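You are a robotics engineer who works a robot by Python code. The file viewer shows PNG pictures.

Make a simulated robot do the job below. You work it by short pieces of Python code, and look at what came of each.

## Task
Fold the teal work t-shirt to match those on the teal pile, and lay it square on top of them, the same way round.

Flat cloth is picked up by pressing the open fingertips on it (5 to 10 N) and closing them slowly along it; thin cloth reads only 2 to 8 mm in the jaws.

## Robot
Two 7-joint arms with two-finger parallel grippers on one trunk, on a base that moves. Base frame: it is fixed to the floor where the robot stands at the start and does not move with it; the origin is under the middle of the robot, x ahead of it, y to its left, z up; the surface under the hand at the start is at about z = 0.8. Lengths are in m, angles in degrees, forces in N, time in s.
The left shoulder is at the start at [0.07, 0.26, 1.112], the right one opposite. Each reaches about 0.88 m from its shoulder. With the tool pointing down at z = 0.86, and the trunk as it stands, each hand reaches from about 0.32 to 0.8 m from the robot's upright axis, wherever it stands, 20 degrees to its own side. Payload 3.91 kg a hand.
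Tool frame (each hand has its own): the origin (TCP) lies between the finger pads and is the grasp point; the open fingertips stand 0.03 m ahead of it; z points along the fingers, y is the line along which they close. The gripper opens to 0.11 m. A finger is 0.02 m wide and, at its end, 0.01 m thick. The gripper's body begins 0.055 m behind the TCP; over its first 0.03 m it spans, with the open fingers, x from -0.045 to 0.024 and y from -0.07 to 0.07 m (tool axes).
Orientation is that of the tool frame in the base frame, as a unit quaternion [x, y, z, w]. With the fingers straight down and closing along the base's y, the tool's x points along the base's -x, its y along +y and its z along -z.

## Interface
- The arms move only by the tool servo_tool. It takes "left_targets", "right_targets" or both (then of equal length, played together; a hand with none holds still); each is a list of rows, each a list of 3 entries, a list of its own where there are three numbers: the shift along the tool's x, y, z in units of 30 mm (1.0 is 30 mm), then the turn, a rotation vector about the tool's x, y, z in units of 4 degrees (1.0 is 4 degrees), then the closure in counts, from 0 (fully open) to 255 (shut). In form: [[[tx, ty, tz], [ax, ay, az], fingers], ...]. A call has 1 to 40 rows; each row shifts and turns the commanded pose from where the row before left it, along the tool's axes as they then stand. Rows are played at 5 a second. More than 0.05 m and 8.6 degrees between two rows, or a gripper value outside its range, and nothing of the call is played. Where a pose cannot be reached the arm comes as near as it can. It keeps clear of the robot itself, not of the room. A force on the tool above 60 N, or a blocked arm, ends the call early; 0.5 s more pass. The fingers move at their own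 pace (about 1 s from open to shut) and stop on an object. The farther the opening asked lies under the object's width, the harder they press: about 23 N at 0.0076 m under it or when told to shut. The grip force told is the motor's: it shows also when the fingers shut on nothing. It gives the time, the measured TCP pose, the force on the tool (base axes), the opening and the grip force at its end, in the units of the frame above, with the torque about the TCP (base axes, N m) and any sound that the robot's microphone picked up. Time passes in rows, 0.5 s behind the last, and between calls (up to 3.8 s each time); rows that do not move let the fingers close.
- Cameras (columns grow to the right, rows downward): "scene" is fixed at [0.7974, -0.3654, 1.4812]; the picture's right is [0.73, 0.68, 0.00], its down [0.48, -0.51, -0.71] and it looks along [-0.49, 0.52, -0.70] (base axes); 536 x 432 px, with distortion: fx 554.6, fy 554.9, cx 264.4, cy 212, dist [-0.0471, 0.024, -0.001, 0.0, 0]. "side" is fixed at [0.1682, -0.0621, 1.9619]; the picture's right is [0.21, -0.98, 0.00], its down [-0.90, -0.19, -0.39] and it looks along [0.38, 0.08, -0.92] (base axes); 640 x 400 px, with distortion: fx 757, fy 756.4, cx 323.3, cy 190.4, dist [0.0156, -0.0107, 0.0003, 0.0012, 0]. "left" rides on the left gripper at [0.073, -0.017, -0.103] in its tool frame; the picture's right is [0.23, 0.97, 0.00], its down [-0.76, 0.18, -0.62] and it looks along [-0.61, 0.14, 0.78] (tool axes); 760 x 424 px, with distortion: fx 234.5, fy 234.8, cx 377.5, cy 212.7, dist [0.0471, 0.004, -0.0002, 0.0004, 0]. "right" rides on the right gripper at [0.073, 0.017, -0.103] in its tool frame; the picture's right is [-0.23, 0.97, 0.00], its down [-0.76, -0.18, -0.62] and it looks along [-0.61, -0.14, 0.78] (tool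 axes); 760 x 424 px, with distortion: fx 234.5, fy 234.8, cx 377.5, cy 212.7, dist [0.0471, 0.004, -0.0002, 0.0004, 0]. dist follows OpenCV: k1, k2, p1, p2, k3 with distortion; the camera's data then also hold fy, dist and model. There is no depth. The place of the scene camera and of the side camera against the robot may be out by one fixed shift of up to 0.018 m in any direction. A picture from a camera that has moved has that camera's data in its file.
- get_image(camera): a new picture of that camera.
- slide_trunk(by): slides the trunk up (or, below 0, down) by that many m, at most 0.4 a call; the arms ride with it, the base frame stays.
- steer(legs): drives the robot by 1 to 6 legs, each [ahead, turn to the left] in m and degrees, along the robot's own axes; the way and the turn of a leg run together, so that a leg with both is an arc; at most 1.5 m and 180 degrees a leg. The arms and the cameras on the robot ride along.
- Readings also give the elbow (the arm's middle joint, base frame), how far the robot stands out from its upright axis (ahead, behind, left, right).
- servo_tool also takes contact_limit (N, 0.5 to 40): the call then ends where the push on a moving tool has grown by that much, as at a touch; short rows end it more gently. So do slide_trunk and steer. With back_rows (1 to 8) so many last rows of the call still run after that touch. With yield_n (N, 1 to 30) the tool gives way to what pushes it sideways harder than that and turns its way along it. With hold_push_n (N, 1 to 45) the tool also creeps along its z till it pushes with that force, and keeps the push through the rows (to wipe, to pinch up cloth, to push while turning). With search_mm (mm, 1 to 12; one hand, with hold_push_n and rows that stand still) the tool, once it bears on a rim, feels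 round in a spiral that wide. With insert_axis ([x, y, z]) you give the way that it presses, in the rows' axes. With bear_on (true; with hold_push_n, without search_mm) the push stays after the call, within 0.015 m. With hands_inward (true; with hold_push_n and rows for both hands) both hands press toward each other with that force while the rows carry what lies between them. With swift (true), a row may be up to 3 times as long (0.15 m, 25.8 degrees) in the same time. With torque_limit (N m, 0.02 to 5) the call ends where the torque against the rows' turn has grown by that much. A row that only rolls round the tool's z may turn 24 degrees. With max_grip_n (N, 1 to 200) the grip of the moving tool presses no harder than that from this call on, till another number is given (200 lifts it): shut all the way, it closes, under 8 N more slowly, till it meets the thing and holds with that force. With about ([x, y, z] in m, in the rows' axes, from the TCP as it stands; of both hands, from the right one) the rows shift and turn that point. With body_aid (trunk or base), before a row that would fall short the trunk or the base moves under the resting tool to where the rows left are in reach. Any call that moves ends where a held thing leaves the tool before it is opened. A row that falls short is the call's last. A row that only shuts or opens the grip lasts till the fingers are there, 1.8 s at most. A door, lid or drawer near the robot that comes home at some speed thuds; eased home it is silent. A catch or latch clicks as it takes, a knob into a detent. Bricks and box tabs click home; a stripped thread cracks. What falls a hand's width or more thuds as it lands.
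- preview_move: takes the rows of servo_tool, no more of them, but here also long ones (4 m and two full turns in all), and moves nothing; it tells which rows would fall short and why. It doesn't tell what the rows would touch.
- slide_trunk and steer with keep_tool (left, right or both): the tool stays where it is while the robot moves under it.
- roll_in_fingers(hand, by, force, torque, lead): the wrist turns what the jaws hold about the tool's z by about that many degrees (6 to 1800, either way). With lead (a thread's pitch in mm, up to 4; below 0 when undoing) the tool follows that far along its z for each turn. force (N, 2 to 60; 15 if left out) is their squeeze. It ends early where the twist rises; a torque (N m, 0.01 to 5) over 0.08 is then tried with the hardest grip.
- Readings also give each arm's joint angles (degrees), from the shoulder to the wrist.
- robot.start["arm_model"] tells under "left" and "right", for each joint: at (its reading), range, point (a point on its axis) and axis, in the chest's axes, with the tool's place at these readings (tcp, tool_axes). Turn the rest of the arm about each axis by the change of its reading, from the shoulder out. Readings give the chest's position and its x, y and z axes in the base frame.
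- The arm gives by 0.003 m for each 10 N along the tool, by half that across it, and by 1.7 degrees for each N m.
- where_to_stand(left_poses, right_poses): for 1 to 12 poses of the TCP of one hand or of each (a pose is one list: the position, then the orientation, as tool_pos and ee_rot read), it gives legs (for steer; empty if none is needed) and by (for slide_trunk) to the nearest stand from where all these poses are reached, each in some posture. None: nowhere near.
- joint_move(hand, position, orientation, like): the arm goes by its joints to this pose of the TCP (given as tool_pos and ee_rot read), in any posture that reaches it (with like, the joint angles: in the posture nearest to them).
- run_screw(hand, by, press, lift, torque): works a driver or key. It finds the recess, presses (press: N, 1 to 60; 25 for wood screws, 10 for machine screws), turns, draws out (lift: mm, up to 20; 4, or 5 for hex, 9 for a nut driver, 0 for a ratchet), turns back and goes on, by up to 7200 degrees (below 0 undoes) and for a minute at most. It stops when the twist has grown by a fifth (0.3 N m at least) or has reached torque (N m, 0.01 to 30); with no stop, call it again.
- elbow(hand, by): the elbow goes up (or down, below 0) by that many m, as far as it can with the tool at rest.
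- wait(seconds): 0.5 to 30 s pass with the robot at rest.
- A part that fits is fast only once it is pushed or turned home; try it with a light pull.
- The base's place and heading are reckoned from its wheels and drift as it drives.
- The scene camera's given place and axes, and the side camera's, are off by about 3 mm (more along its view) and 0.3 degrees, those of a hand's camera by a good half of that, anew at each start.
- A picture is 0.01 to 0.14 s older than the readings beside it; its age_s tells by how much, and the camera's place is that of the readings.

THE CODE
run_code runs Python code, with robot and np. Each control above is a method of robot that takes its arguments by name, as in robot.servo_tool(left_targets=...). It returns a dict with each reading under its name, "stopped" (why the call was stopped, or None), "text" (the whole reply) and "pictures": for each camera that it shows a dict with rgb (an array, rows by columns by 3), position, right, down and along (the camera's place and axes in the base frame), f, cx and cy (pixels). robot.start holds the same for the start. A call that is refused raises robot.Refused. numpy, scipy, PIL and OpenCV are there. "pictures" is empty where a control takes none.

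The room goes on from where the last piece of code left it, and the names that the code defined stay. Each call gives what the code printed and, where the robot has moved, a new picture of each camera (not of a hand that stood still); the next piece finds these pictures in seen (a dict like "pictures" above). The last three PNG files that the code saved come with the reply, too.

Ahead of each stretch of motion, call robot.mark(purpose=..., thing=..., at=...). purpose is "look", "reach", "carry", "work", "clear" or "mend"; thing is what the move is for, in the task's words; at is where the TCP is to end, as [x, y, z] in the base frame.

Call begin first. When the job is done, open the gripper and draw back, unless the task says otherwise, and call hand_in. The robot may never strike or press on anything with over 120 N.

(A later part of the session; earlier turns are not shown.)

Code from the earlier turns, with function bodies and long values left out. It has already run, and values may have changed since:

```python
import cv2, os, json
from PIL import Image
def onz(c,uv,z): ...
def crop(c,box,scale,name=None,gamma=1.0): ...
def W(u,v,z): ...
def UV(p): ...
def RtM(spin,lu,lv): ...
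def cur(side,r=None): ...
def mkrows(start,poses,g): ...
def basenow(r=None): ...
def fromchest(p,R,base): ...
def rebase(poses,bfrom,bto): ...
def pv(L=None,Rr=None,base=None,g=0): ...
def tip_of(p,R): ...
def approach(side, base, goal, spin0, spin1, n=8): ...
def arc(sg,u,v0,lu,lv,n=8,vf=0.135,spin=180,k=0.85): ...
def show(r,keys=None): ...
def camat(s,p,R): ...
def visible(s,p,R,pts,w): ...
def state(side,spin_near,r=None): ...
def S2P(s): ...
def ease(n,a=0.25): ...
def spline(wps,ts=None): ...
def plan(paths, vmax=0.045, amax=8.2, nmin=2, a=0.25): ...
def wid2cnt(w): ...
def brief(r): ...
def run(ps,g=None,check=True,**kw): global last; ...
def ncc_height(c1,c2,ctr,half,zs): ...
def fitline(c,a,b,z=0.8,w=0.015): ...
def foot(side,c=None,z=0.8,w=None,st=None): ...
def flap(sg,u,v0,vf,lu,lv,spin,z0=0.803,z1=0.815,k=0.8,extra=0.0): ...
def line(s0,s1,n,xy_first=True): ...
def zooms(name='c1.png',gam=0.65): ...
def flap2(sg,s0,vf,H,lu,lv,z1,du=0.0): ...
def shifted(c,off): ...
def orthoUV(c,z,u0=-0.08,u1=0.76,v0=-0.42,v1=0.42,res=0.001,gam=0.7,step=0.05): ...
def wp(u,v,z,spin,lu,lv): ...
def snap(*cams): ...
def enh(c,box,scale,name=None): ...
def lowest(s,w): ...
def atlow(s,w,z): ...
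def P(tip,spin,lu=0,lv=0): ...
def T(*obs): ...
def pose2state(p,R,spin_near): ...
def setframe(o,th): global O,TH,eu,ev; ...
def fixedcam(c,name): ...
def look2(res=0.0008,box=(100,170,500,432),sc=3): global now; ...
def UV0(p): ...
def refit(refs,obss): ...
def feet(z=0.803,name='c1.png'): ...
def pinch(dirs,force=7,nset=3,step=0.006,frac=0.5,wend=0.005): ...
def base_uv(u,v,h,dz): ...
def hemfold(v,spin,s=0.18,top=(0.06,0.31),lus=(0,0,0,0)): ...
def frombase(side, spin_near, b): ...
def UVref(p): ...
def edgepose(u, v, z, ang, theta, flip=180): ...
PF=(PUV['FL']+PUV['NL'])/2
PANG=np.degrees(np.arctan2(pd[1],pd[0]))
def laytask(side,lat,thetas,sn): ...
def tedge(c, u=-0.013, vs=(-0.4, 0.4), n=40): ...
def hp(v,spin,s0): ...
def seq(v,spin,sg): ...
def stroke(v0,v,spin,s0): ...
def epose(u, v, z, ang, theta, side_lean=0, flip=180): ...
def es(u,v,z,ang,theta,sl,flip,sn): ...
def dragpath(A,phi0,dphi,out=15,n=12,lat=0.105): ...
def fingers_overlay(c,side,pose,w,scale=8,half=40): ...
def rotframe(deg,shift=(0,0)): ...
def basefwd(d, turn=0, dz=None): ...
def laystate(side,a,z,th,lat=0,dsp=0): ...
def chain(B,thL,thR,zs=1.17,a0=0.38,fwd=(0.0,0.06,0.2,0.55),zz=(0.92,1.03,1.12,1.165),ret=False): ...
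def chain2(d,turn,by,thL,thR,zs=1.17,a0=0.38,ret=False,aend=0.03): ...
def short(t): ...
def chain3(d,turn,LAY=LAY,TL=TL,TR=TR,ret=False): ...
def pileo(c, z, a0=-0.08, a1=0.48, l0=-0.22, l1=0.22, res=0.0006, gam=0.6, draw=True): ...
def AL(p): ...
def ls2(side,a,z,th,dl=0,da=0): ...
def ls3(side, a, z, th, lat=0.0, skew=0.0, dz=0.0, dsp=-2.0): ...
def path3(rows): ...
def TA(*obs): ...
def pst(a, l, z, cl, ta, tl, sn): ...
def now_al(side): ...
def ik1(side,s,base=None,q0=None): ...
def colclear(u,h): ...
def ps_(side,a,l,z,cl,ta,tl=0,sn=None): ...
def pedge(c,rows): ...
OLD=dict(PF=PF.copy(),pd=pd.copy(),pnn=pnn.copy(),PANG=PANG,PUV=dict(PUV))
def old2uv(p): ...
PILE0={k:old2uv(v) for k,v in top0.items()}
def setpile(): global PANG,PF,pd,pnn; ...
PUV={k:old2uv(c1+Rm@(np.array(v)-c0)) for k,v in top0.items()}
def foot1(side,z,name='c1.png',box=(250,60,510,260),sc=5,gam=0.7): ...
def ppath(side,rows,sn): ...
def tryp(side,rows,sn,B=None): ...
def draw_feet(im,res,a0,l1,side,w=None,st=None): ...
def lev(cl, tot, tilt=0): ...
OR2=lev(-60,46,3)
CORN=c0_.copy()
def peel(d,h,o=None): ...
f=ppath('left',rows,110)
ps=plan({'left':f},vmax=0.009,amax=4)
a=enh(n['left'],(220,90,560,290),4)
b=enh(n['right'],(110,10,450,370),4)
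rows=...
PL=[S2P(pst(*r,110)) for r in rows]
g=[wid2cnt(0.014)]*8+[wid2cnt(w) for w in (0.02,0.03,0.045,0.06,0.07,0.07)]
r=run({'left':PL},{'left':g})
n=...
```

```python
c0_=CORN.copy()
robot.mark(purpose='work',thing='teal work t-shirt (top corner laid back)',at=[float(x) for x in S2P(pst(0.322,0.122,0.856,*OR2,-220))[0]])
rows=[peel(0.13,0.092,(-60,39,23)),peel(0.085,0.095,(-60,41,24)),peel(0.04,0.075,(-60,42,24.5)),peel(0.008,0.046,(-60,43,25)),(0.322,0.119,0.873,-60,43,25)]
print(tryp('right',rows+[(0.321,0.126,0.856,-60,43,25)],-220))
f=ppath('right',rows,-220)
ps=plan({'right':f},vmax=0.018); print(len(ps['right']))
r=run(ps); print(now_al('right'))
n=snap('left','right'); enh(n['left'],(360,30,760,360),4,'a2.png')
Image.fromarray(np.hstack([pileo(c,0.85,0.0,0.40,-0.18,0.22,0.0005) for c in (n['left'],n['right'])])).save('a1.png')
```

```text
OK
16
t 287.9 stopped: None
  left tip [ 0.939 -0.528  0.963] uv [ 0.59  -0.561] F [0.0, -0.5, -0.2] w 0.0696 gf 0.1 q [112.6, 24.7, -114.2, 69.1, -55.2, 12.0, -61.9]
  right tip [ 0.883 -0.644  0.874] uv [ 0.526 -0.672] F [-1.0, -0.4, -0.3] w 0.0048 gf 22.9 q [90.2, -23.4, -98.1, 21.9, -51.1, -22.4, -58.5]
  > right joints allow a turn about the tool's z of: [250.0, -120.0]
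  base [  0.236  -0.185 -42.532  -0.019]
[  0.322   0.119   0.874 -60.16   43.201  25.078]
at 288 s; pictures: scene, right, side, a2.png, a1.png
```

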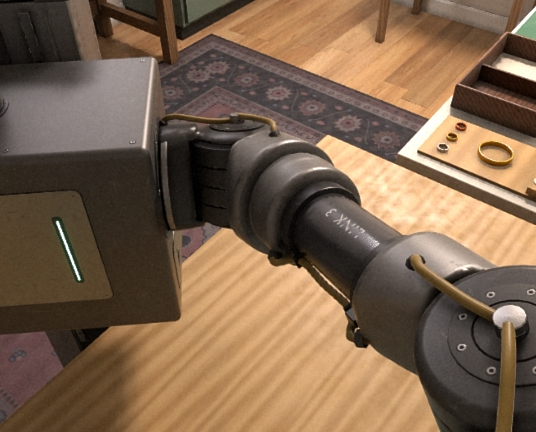

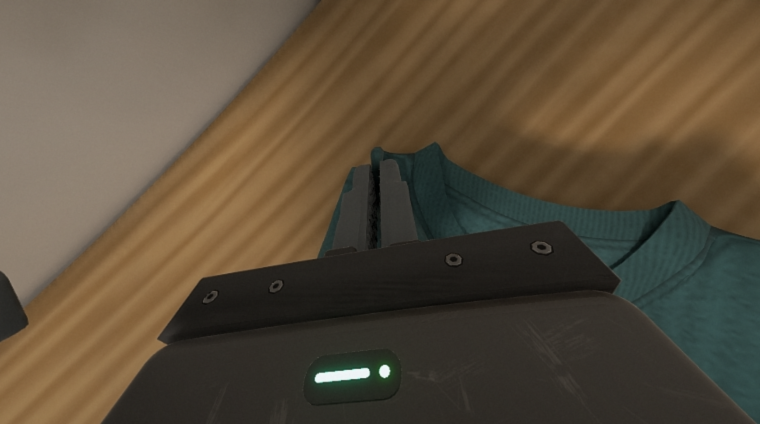

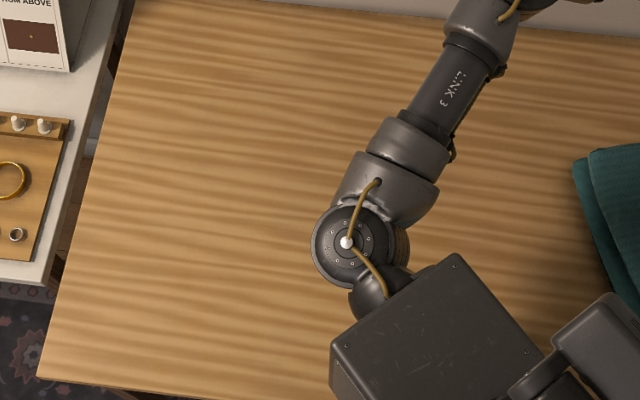

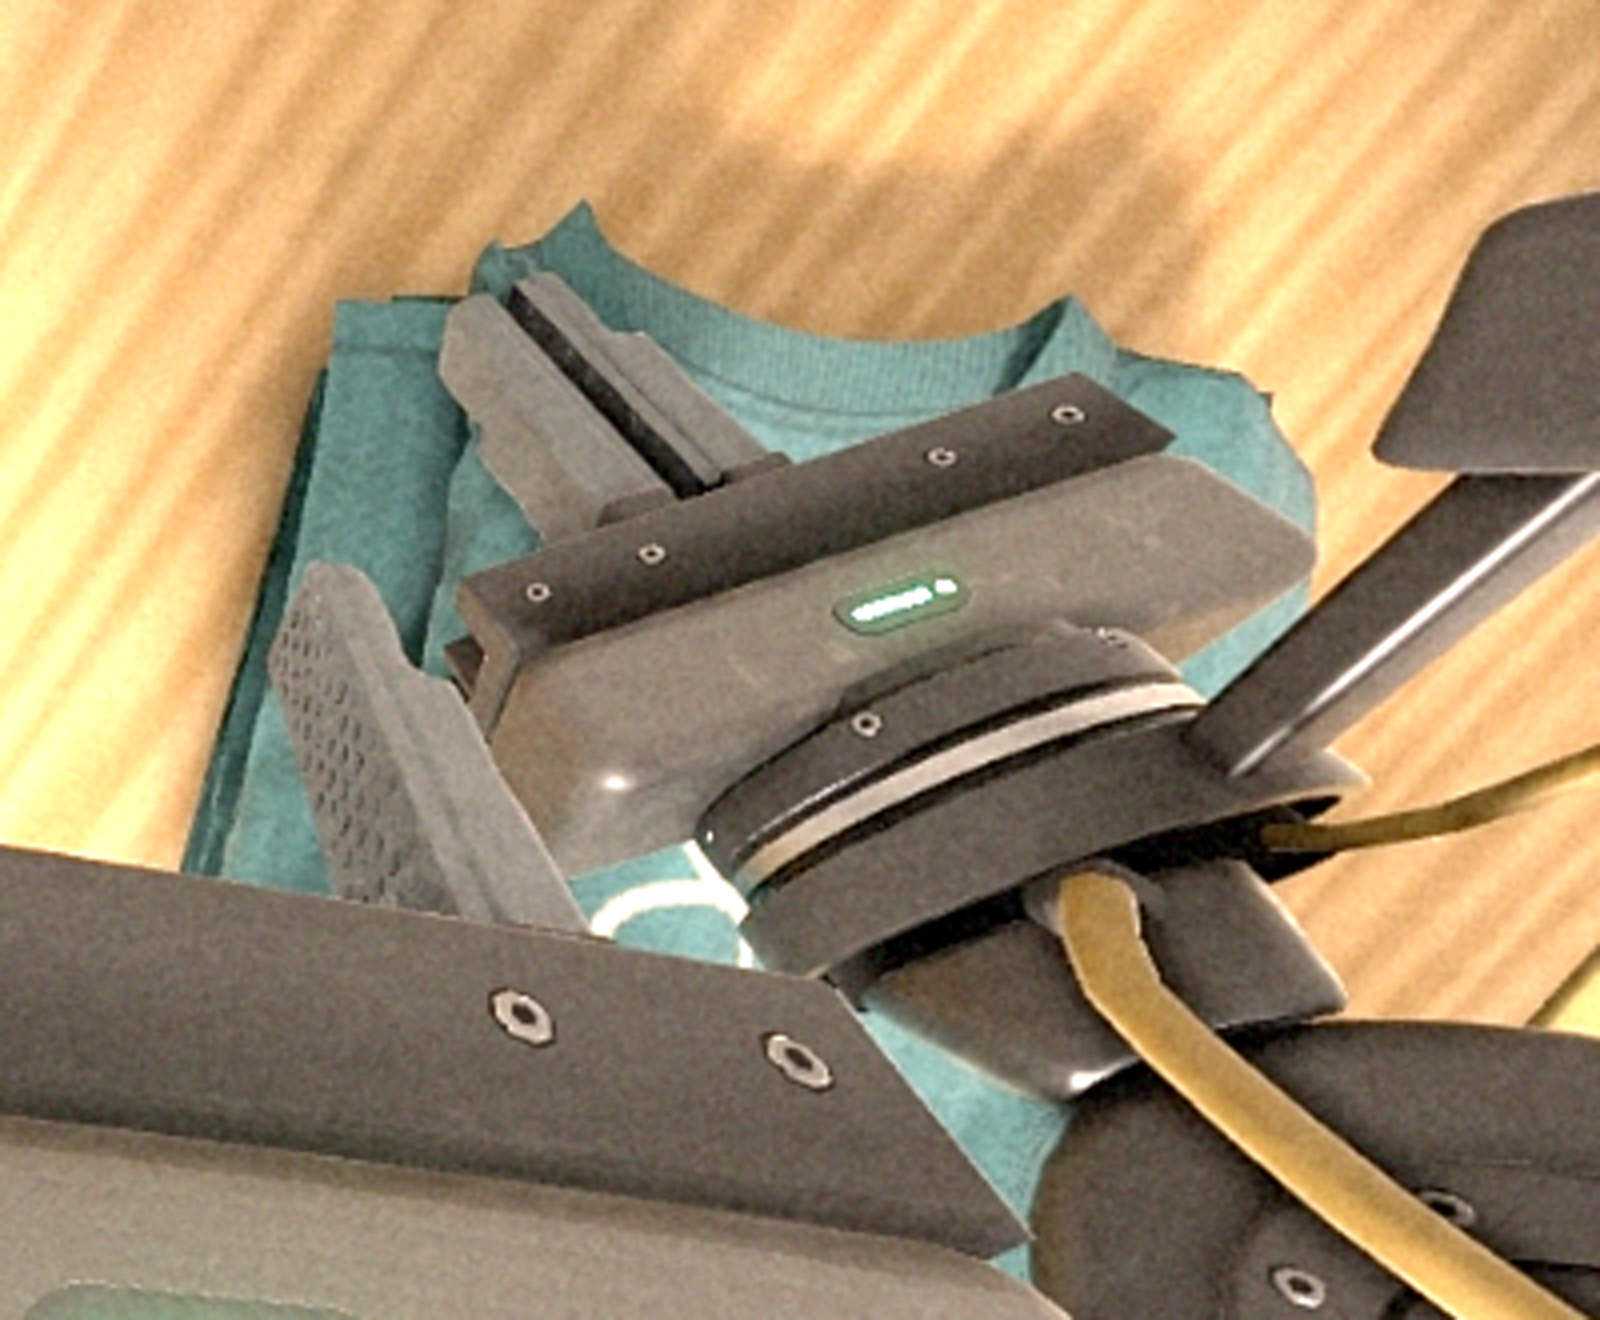

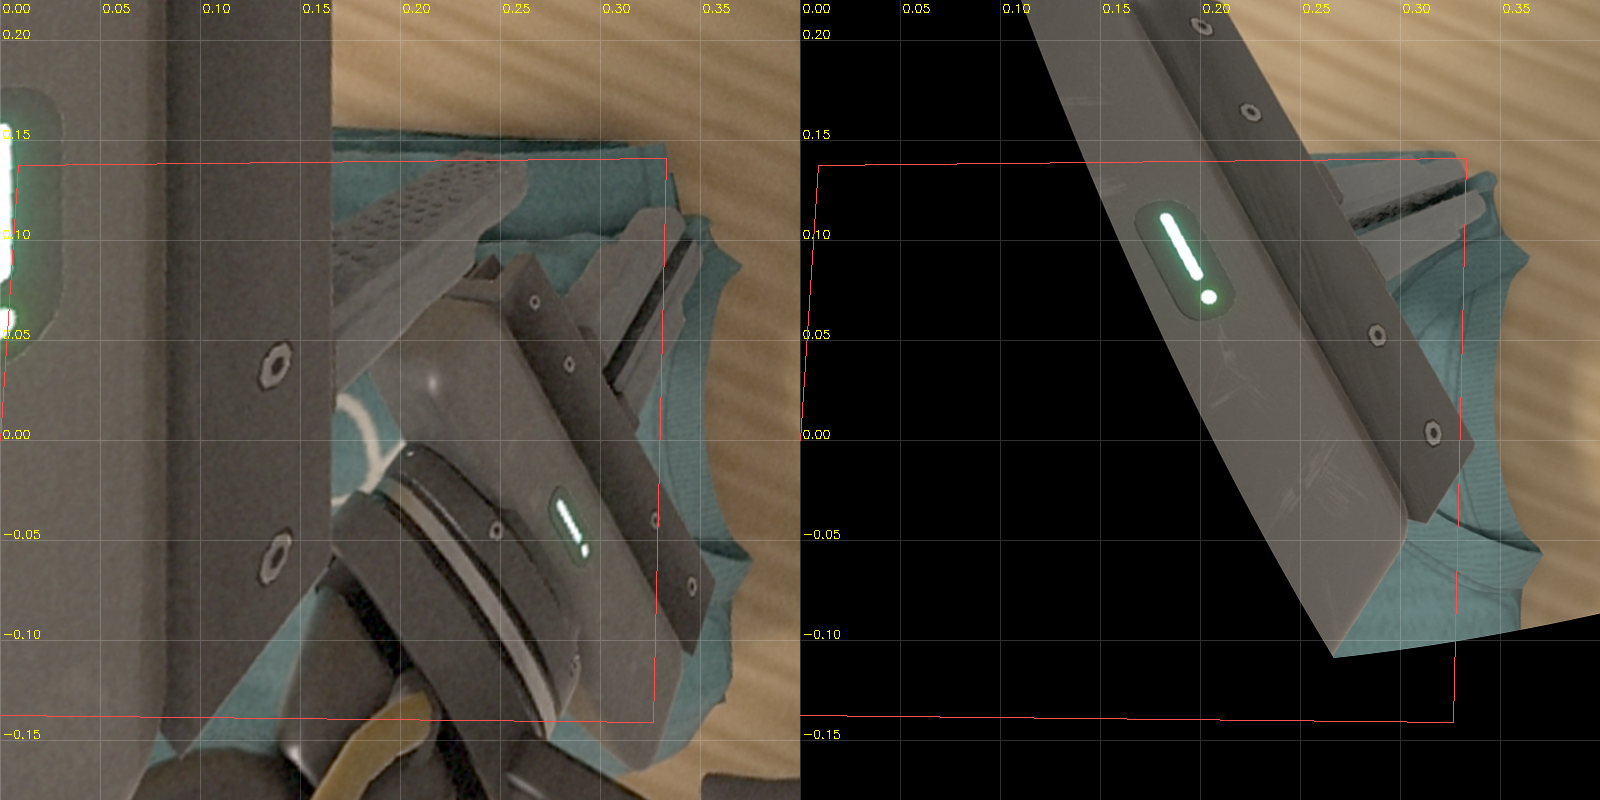

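```python
o=(-60,43,25); e_=np.array([-0.5,0.866])
def cp(d,z,o=o): return (0.320+e_[0]*d,0.120+e_[1]*d,z,*o)
rows=[cp(0.001,0.866),cp(0.002,0.860),cp(0.003,0.859),cp(0.008,0.860),cp(0.012,0.861),cp(0.021,0.862),cp(0.030,0.862),cp(0.039,0.862),cp(0.042,0.874),(0.288,0.146,0.898,-60,42,25),(0.275,0.118,0.924,-60,39,24),(0.262,0.082,0.944,-60,35,22),(0.252,0.044,0.957,-61,31,19),(0.246,0.012,0.965,-62,27,16),(0.244,-0.008,0.969,-63,24,14),(0.244,-0.014,0.97,-63,23,13)]
PR=[S2P(pst(*r,-220)) for r in rows]; g=[255,255,255,wid2cnt(0.018),wid2cnt(0.018)]+[wid2cnt(0.018)]*5+[wid2cnt(w) for w in (0.03,0.045,0.06,0.07,0.07,0.07)]
print(short(pv(None,PR,g=200)))
robot.mark(purpose='clear',thing='teal work t-shirt',at=[float(x) for x in PR[-1][0]])
r=run({'right':PR},{'right':g})
if r:
    n=snap('left','right'); P31=n; enh(n['left'],(360,30,760,360),4,'a2.png'); enh(n['right'],(110,0,660,370),3,'a3.png')
    Image.fromarray(np.hstack([pileo(c,0.853,0.0,0.40,-0.2,0.2,0.0005) for c in (n['left'],n['right'])])).save('a1.png')
```

```text
right 8, 9, 13 short by 0.004 m
NOT RUN: right hand would fall short: row 8, 9 (row 8: joint 2 at its end (1 is at the shoulder); short by 0.004 m and 0.0 degrees; another posture of the arm reaches the last pose; with body_aid the robot looks for a place from which the rows are in reach)
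at 288 s; pictures: scene, side
```

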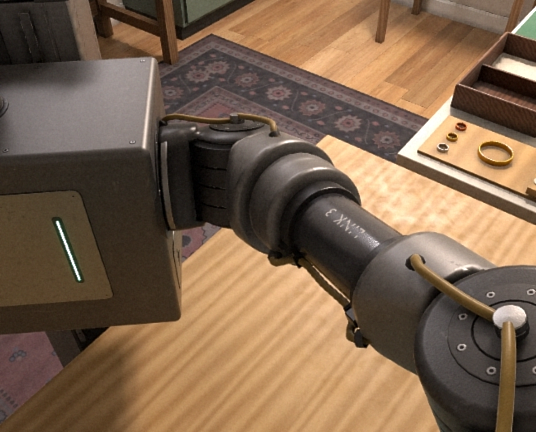

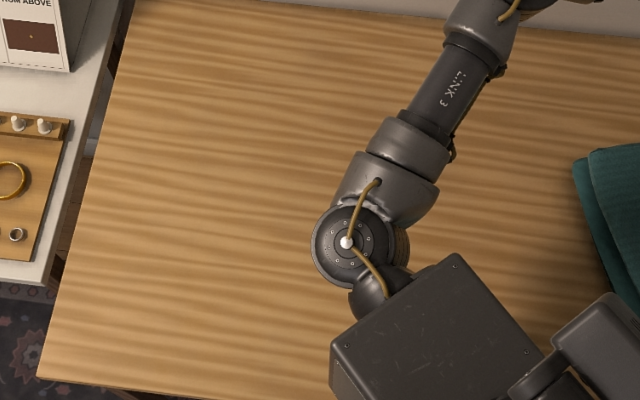

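```python
rows=[cp(0.001,0.866),cp(0.002,0.860),cp(0.003,0.859),cp(0.008,0.860,(-60,43,26)),cp(0.012,0.861,(-60,43,27)),cp(0.021,0.862,(-59,43,29)),cp(0.030,0.863,(-58,42,31)),cp(0.038,0.863,(-57,41,32)),cp(0.040,0.875,(-57,41,32)),(0.289,0.144,0.898,-57,40,31),(0.278,0.116,0.924,-58,37,28),(0.268,0.080,0.944,-58,33,25),(0.260,0.042,0.957,-59,29,21),(0.255,0.010,0.965,-60,25,17),(0.253,-0.010,0.969,-60,22,14),(0.253,-0.016,0.97,-60,21,13)]
PR=[S2P(pst(*r,-220)) for r in rows]
fL=ppath('left',[(0.19,0.205,1.04,-90,28,0)],110); PL=[S2P(fL(t)) for t in (0.08,0.28,0.53,0.78,0.94,1)]; PL+=[PL[-1]]*(len(PR)-len(PL))
print(short(pv(PL,PR,g=200)))
r=run({'right':PR,'left':PL},{'right':g})
if r:
    n=snap('left','right'); P31=n; enh(n['left'],(360,30,760,360),4,'a2.png'); enh(n['right'],(110,0,660,370),3,'a3.png')
    Image.fromarray(np.hstack([pileo(c,0.853,0.0,0.40,-0.2,0.2,0.0005) for c in (n['left'],n['right'])])).save('a1.png')
```

```text
OK
t 291.7 stopped: None
  left tip [ 0.905 -0.488  1.04 ] uv [ 0.559 -0.518] F [0.0, -0.6, -0.5] w 0.0696 gf 0.0 q [122.2, 28.2, -111.4, 78.0, -64.5, 15.5, -57.9]
  right tip [ 0.732 -0.639  0.969] uv [ 0.375 -0.656] F [-0.7, -0.3, -0.5] w 0.0703 gf 0.1 q [106.8, -2.4, -90.9, 61.2, -83.0, -4.3, -33.8]
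  > left joints allow a turn about the tool's z of: [130.0, -240.0]
  > right joints allow a turn about the tool's z of: [200.0, -170.0]
  base [  0.236  -0.185 -42.532  -0.018]
at 292 s; pictures: scene, right, left, side, a2.png, a3.png, a1.png
```

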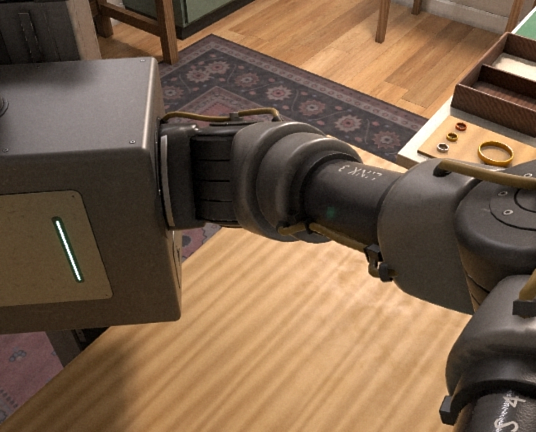

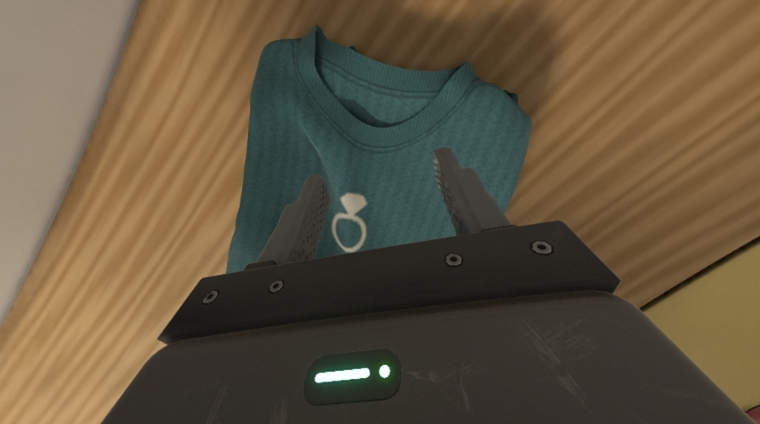

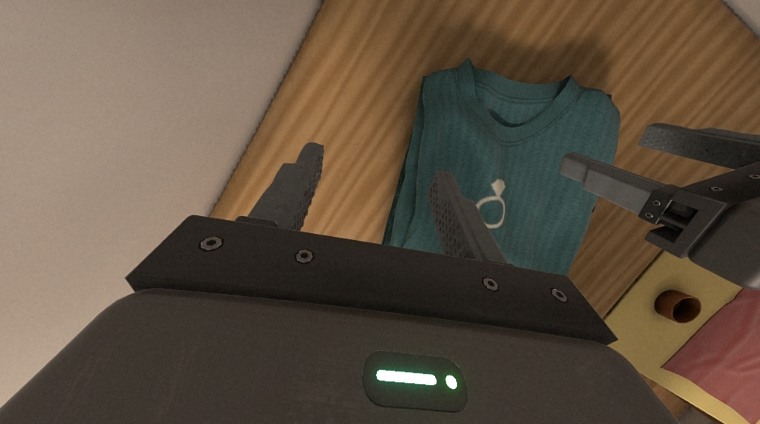

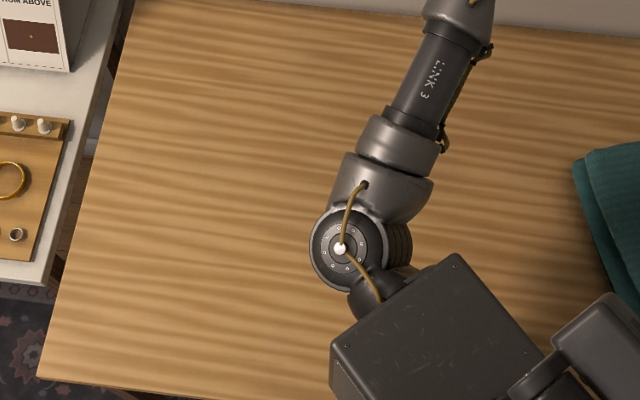

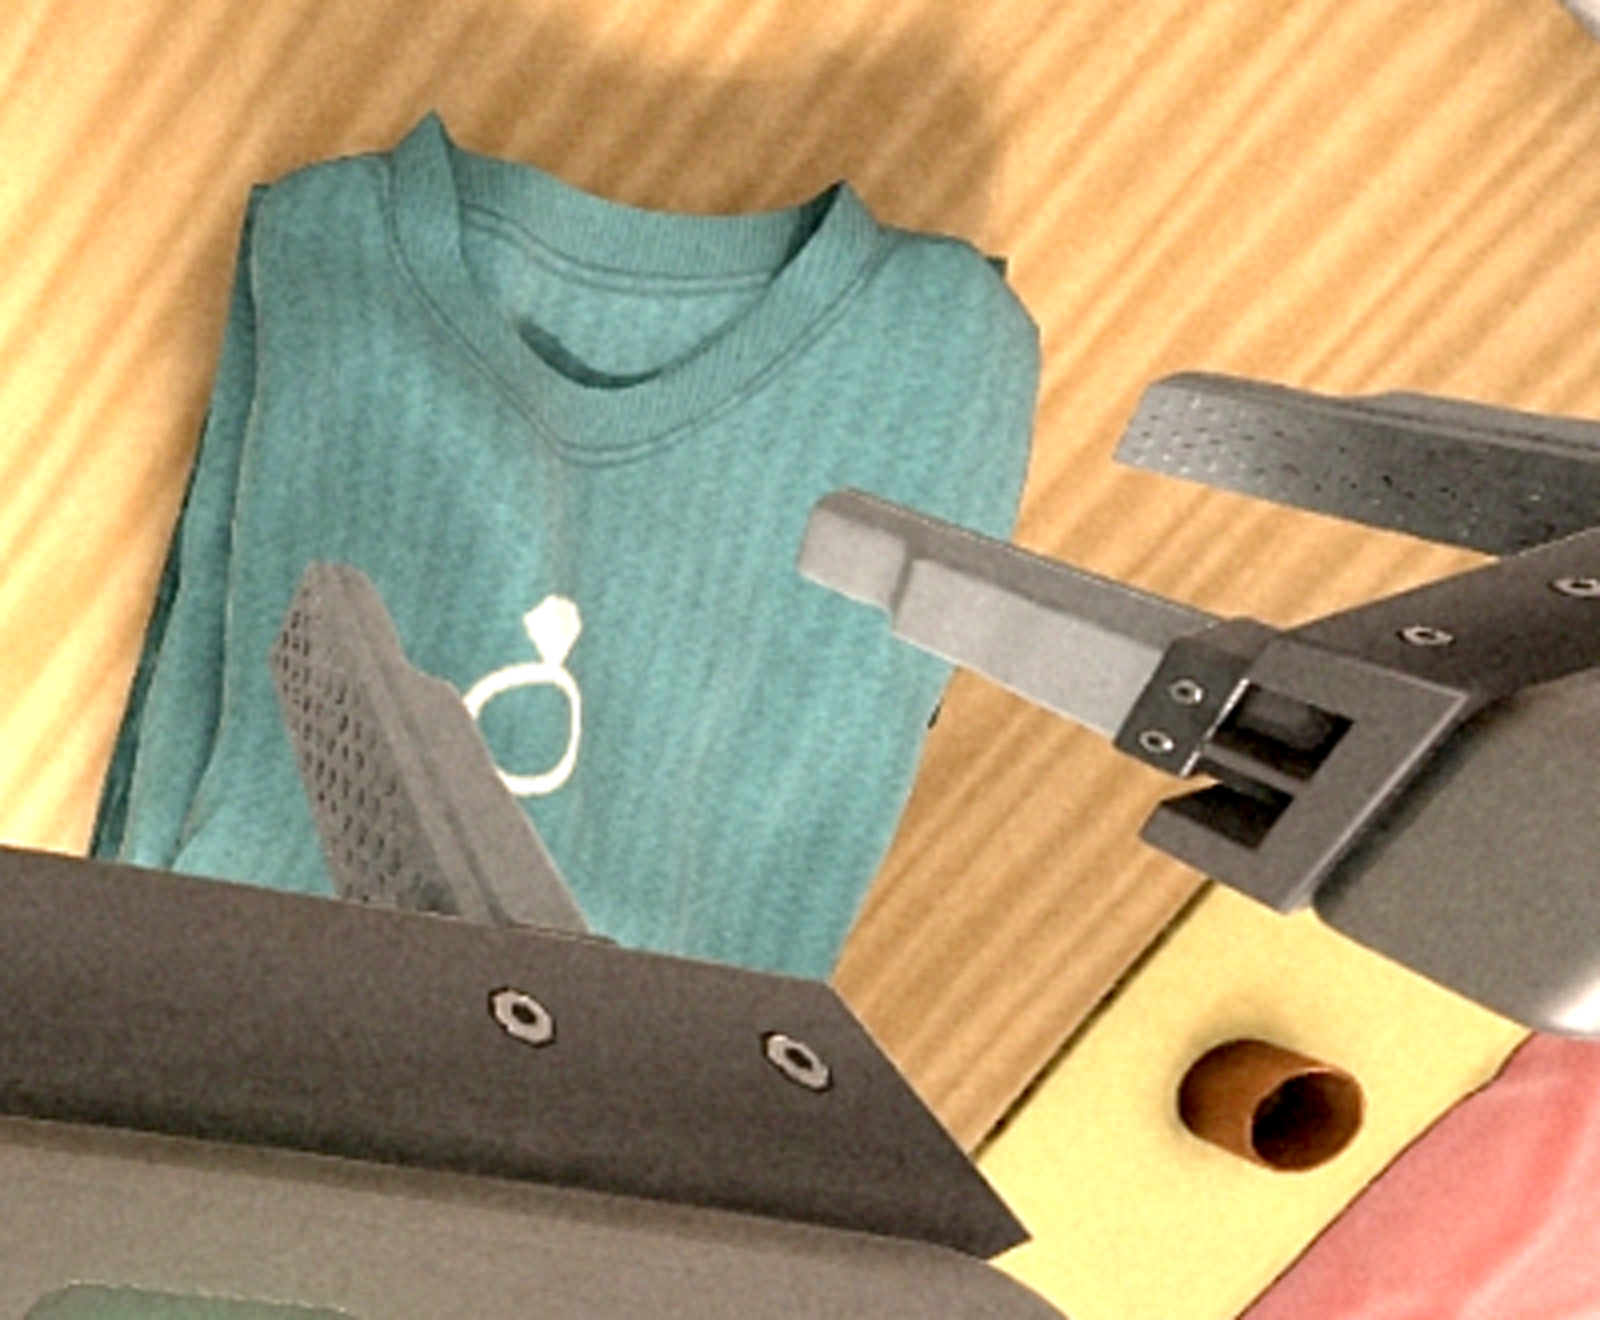

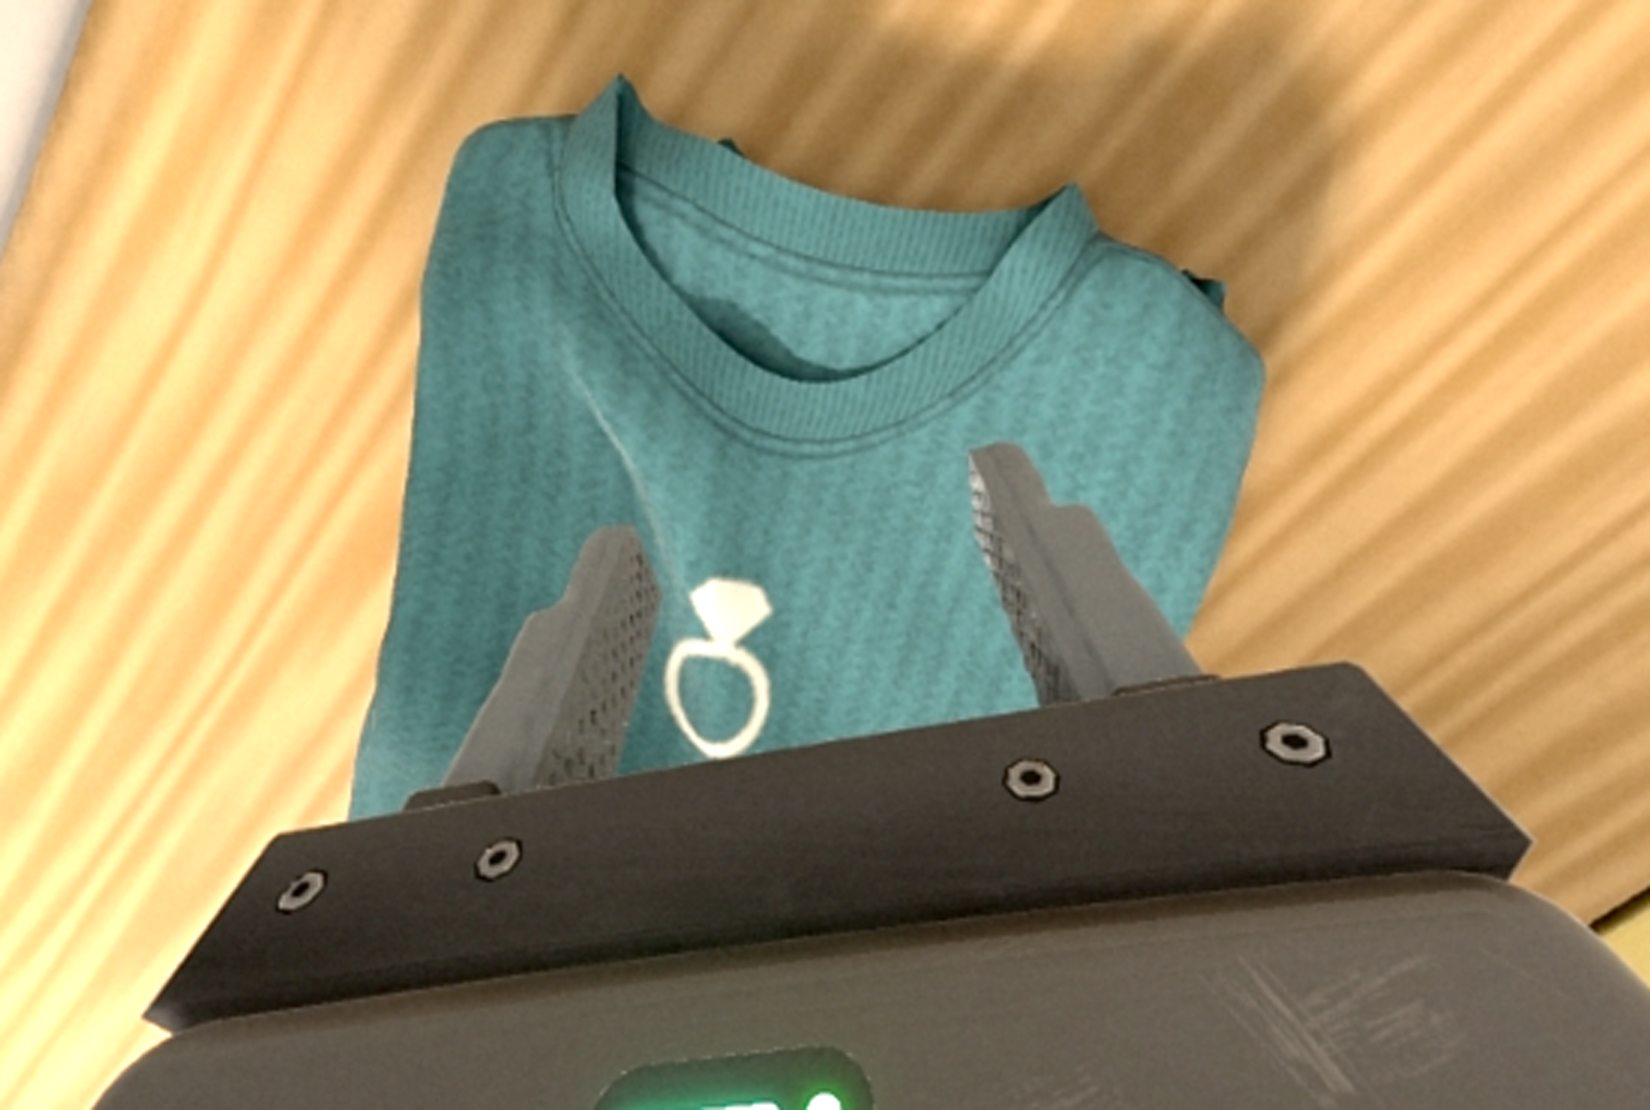

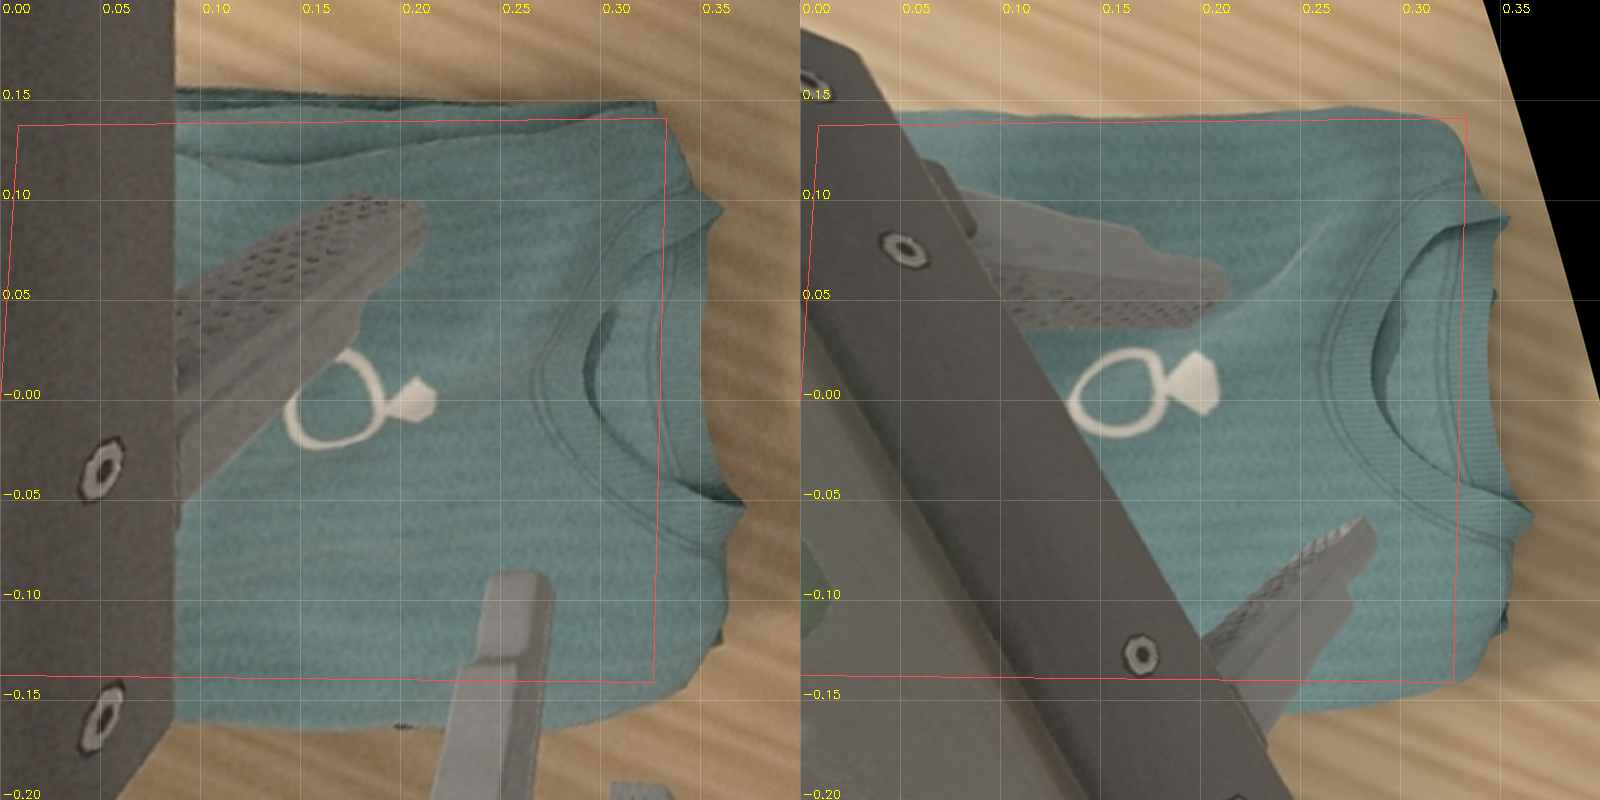

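```python
import inspect
print(PILE0); print(PUV); print(PF, PANG); print(OLD)
print(now_al('left'), now_al('right'))
```

```text
{'FL': array([ 0.442, -0.411]), 'NL': array([ 0.173, -0.466]), 'NR': array([ 0.257, -0.79 ]), 'FR': array([ 0.531, -0.723])}
{'FL': array([ 0.431, -0.373]), 'NL': array([ 0.168, -0.455]), 'NR': array([ 0.285, -0.769]), 'FR': array([ 0.551, -0.675])}
[ 0.3   -0.414] -69.05356126627693
{'PF': array([ 0.311, -0.446]), 'pd': array([ 0.229, -0.973]), 'pnn': array([0.973, 0.229]), 'PANG': np.float64(-76.75245086456329), 'PUV': {'FL': array([ 0.447, -0.417]), 'NL': array([ 0.174, -0.475]), 'NR': array([ 0.251, -0.8  ]), 'FR': array([ 0.522, -0.733])}}
[  0.19    0.204   1.04  -90.024  28.122  -0.245] [  0.253  -0.016   0.969 -59.931  20.876  12.863]
at 292 s; pictures: none, as the robot has not moved
```

```python
P32=snap('scene','side','left','right')
for k,c in P32.items(): print(k,c['rgb'].shape,np.round(c['position'],3))
a=cv2.resize(P32['scene']['rgb'],None,fx=2,fy=2,interpolation=cv2.INTER_CUBIC)
b=cv2.resize(P32['side']['rgb'],None,fx=2,fy=2,interpolation=cv2.INTER_CUBIC)
Image.fromarray(a).save('a.png'); Image.fromarray(b).save('b.png')
L=cv2.resize((255*(P32['left']['rgb']/255.)**0.7).astype(np.uint8),None,fx=1.6,fy=1.6,interpolation=cv2.INTER_CUBIC)
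R_=cv2.resize((255*(P32['right']['rgb']/255.)**0.7).astype(np.uint8),None,fx=1.6,fy=1.6,interpolation=cv2.INTER_CUBIC)
Image.fromarray(np.vstack([L,R_])).save('c.png')
```

```text
scene (432, 536, 3) [ 0.797 -0.365  1.481]
side (400, 640, 3) [ 0.168 -0.062  1.962]
left (424, 760, 3) [ 0.922 -0.482  1.192]
right (424, 760, 3) [ 0.731 -0.66   1.12 ]
at 292 s; pictures: a.png, b.png, c.png
```

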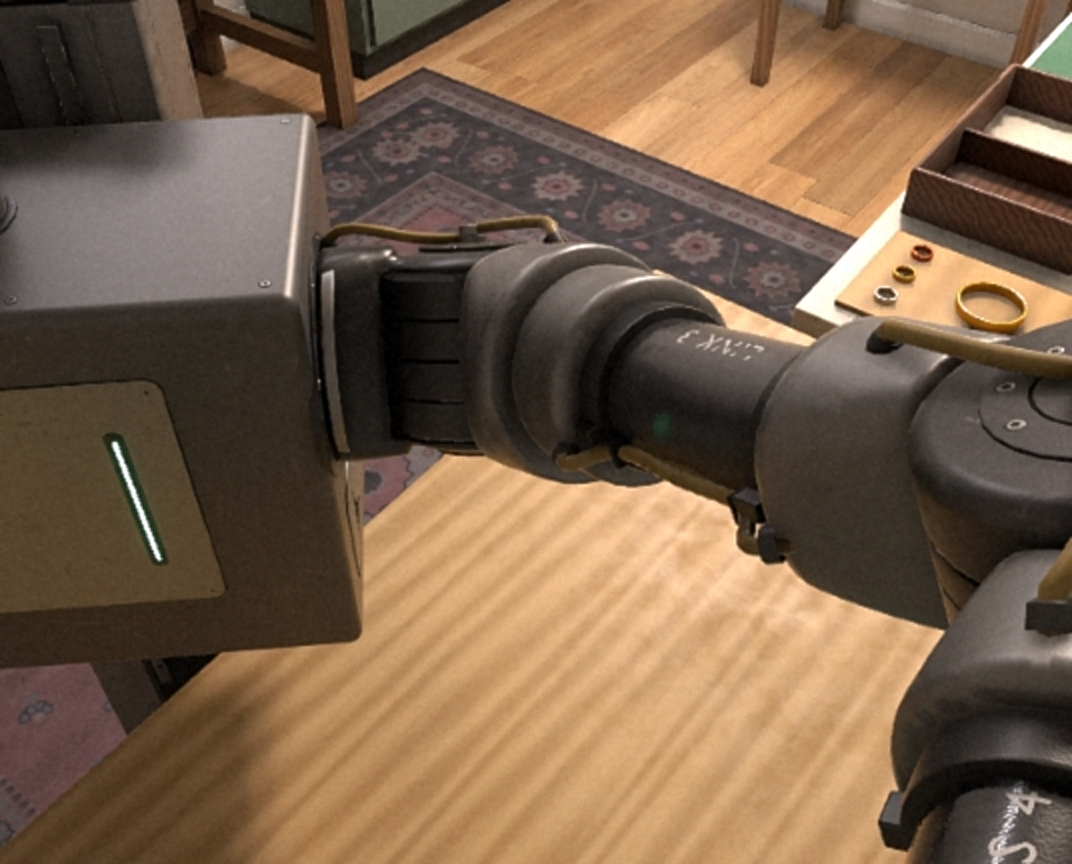

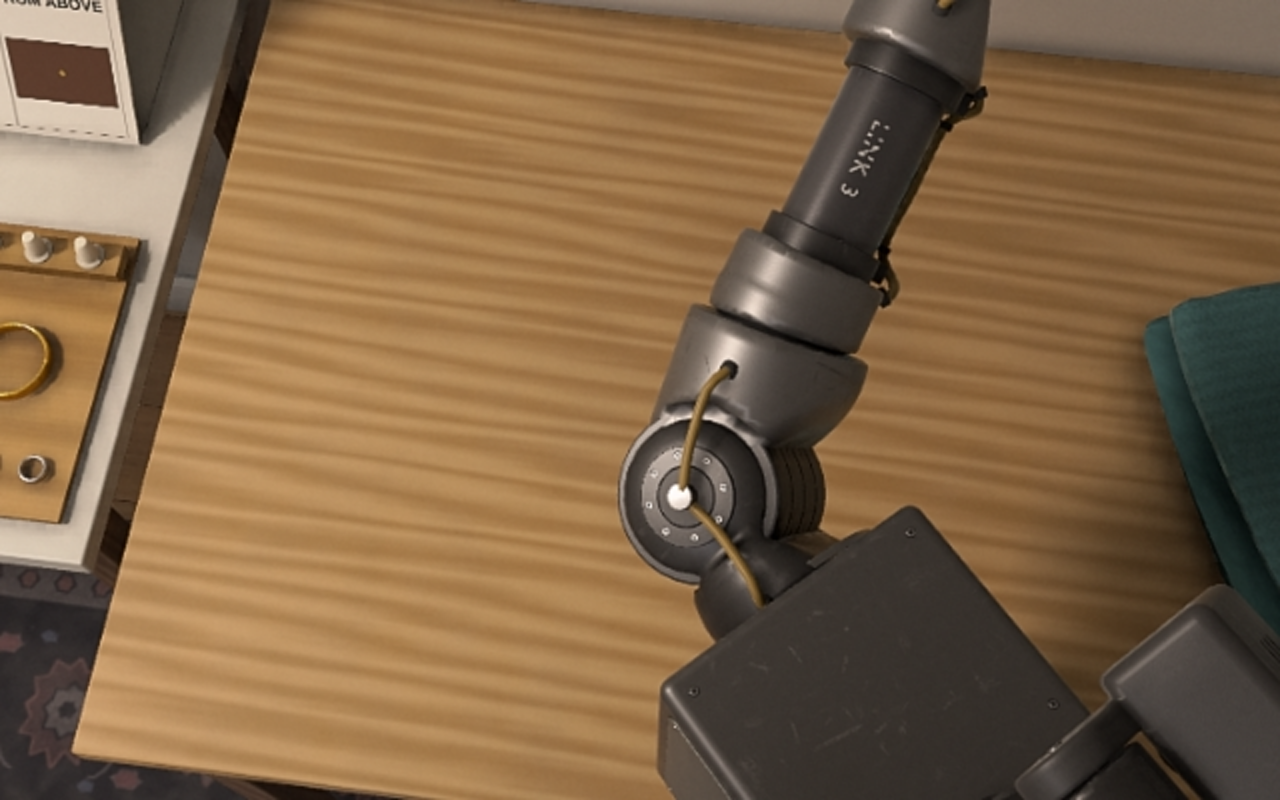

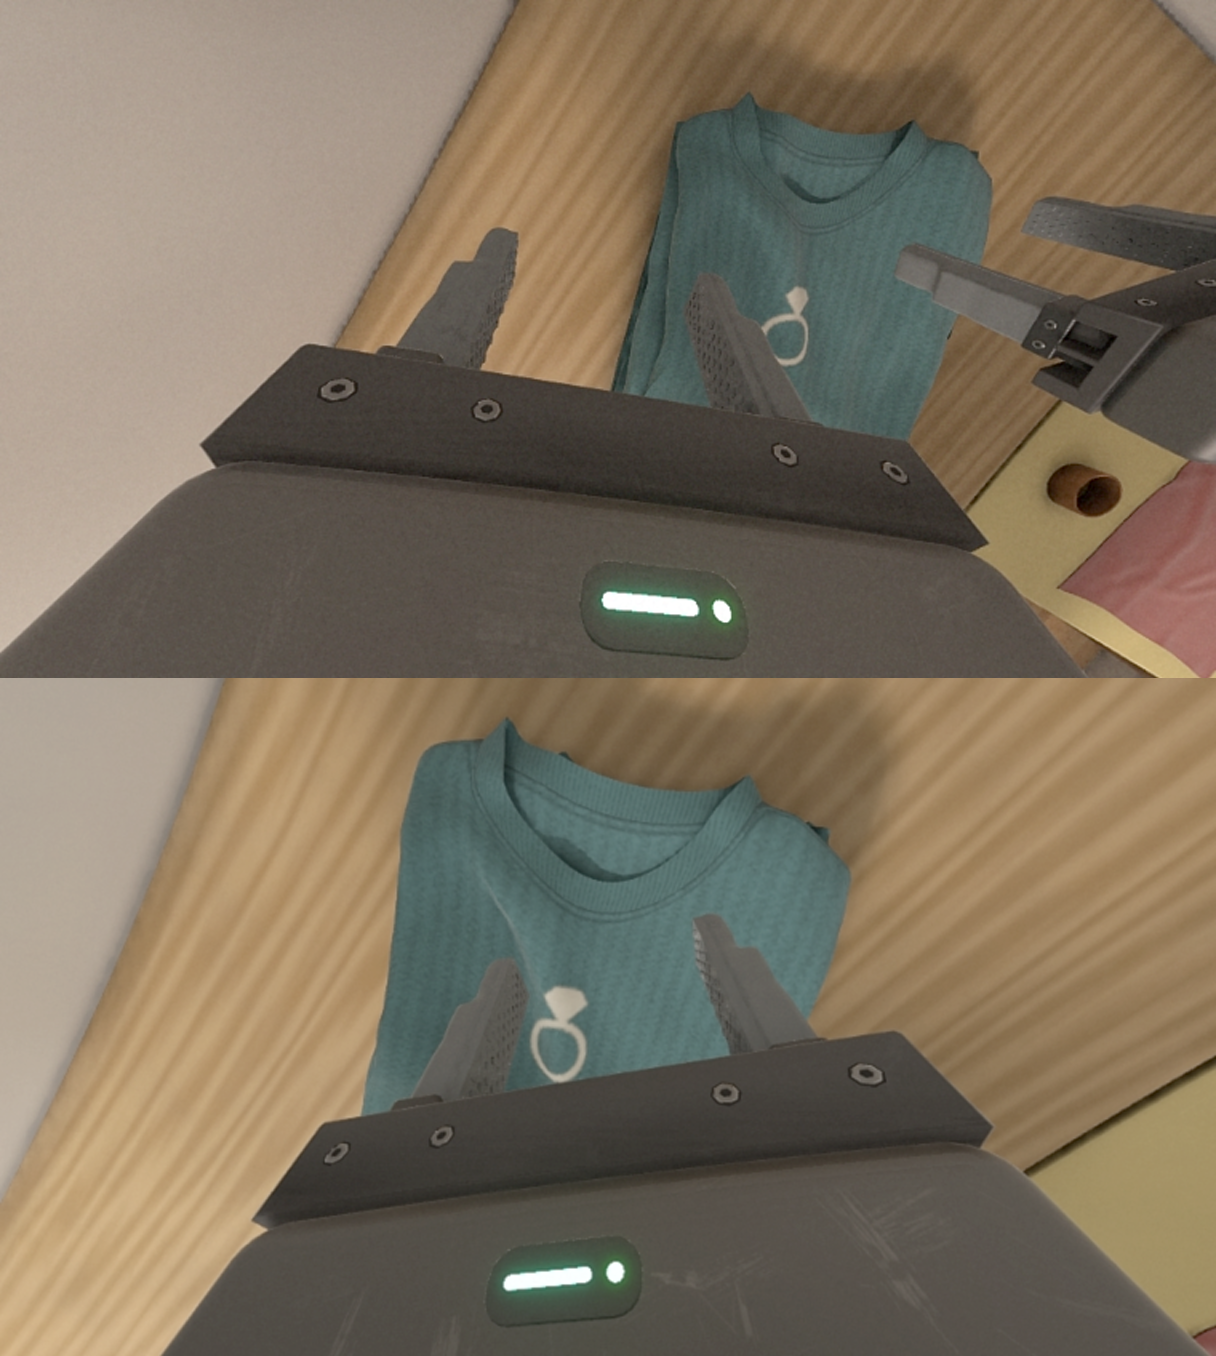

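```python
Image.fromarray(np.vstack([pileo(P32['left'],0.855,res=0.0007),pileo(P32['right'],0.855,res=0.0007)])).save('a.png')
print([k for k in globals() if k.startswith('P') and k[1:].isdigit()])
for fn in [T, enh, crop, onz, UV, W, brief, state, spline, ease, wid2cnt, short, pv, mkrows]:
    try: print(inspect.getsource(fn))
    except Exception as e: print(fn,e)
Image.fromarray(enh(P32['left'],(370,40,640,290),4)).save('b.png')
Image.fromarray(enh(P32['right'],(210,10,550,290),4)).save('c.png')
```

```text
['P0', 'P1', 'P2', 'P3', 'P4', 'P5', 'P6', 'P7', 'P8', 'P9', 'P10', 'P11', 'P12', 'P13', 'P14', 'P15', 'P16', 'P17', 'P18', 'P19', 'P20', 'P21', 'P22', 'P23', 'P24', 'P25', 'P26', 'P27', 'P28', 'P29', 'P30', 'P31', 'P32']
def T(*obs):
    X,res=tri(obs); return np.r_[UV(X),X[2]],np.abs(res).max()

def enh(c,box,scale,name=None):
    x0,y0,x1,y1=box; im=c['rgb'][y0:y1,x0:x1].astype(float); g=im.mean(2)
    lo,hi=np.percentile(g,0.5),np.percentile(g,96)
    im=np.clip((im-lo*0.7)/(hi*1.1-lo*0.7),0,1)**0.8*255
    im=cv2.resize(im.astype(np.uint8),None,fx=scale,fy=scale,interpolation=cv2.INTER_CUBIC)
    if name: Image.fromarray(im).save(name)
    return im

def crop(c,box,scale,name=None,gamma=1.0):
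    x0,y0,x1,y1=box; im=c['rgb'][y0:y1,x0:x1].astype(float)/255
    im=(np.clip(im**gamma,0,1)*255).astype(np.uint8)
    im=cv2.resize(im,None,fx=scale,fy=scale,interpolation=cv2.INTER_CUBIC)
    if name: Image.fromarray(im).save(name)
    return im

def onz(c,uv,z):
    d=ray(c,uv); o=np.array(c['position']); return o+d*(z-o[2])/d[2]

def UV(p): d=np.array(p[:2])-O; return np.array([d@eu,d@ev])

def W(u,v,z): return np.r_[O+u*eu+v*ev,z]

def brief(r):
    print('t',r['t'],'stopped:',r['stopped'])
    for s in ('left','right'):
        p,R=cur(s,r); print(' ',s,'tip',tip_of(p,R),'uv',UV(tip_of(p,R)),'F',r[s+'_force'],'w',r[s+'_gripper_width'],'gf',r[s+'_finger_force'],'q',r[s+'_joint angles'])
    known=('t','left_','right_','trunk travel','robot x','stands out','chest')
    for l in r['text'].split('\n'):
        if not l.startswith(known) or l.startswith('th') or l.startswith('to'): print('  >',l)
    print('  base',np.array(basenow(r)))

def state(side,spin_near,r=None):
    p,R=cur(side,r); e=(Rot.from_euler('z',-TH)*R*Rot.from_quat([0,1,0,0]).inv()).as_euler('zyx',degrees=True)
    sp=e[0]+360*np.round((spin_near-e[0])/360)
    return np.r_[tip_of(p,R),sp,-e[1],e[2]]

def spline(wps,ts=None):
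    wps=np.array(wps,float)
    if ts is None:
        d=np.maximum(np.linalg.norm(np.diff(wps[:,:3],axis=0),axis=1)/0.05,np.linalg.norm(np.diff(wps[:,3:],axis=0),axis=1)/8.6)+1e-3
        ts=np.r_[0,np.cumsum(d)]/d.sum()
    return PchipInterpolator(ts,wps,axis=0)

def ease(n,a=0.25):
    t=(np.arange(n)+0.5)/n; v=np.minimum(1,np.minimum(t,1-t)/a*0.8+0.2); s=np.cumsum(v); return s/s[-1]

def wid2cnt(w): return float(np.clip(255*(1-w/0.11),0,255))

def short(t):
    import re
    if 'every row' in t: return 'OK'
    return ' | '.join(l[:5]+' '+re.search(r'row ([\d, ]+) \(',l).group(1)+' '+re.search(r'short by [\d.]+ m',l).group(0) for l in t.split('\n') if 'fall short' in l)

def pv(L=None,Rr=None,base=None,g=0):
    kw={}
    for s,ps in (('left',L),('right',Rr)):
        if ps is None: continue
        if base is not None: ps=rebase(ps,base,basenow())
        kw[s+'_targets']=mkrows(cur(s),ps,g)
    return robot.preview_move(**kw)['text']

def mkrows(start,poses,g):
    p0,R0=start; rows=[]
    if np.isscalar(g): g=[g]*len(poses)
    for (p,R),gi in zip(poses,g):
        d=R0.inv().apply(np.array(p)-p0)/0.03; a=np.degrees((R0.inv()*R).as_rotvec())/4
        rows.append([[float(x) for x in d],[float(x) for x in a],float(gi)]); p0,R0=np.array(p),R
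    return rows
at 292 s; pictures: a.png, b.png, c.png
```

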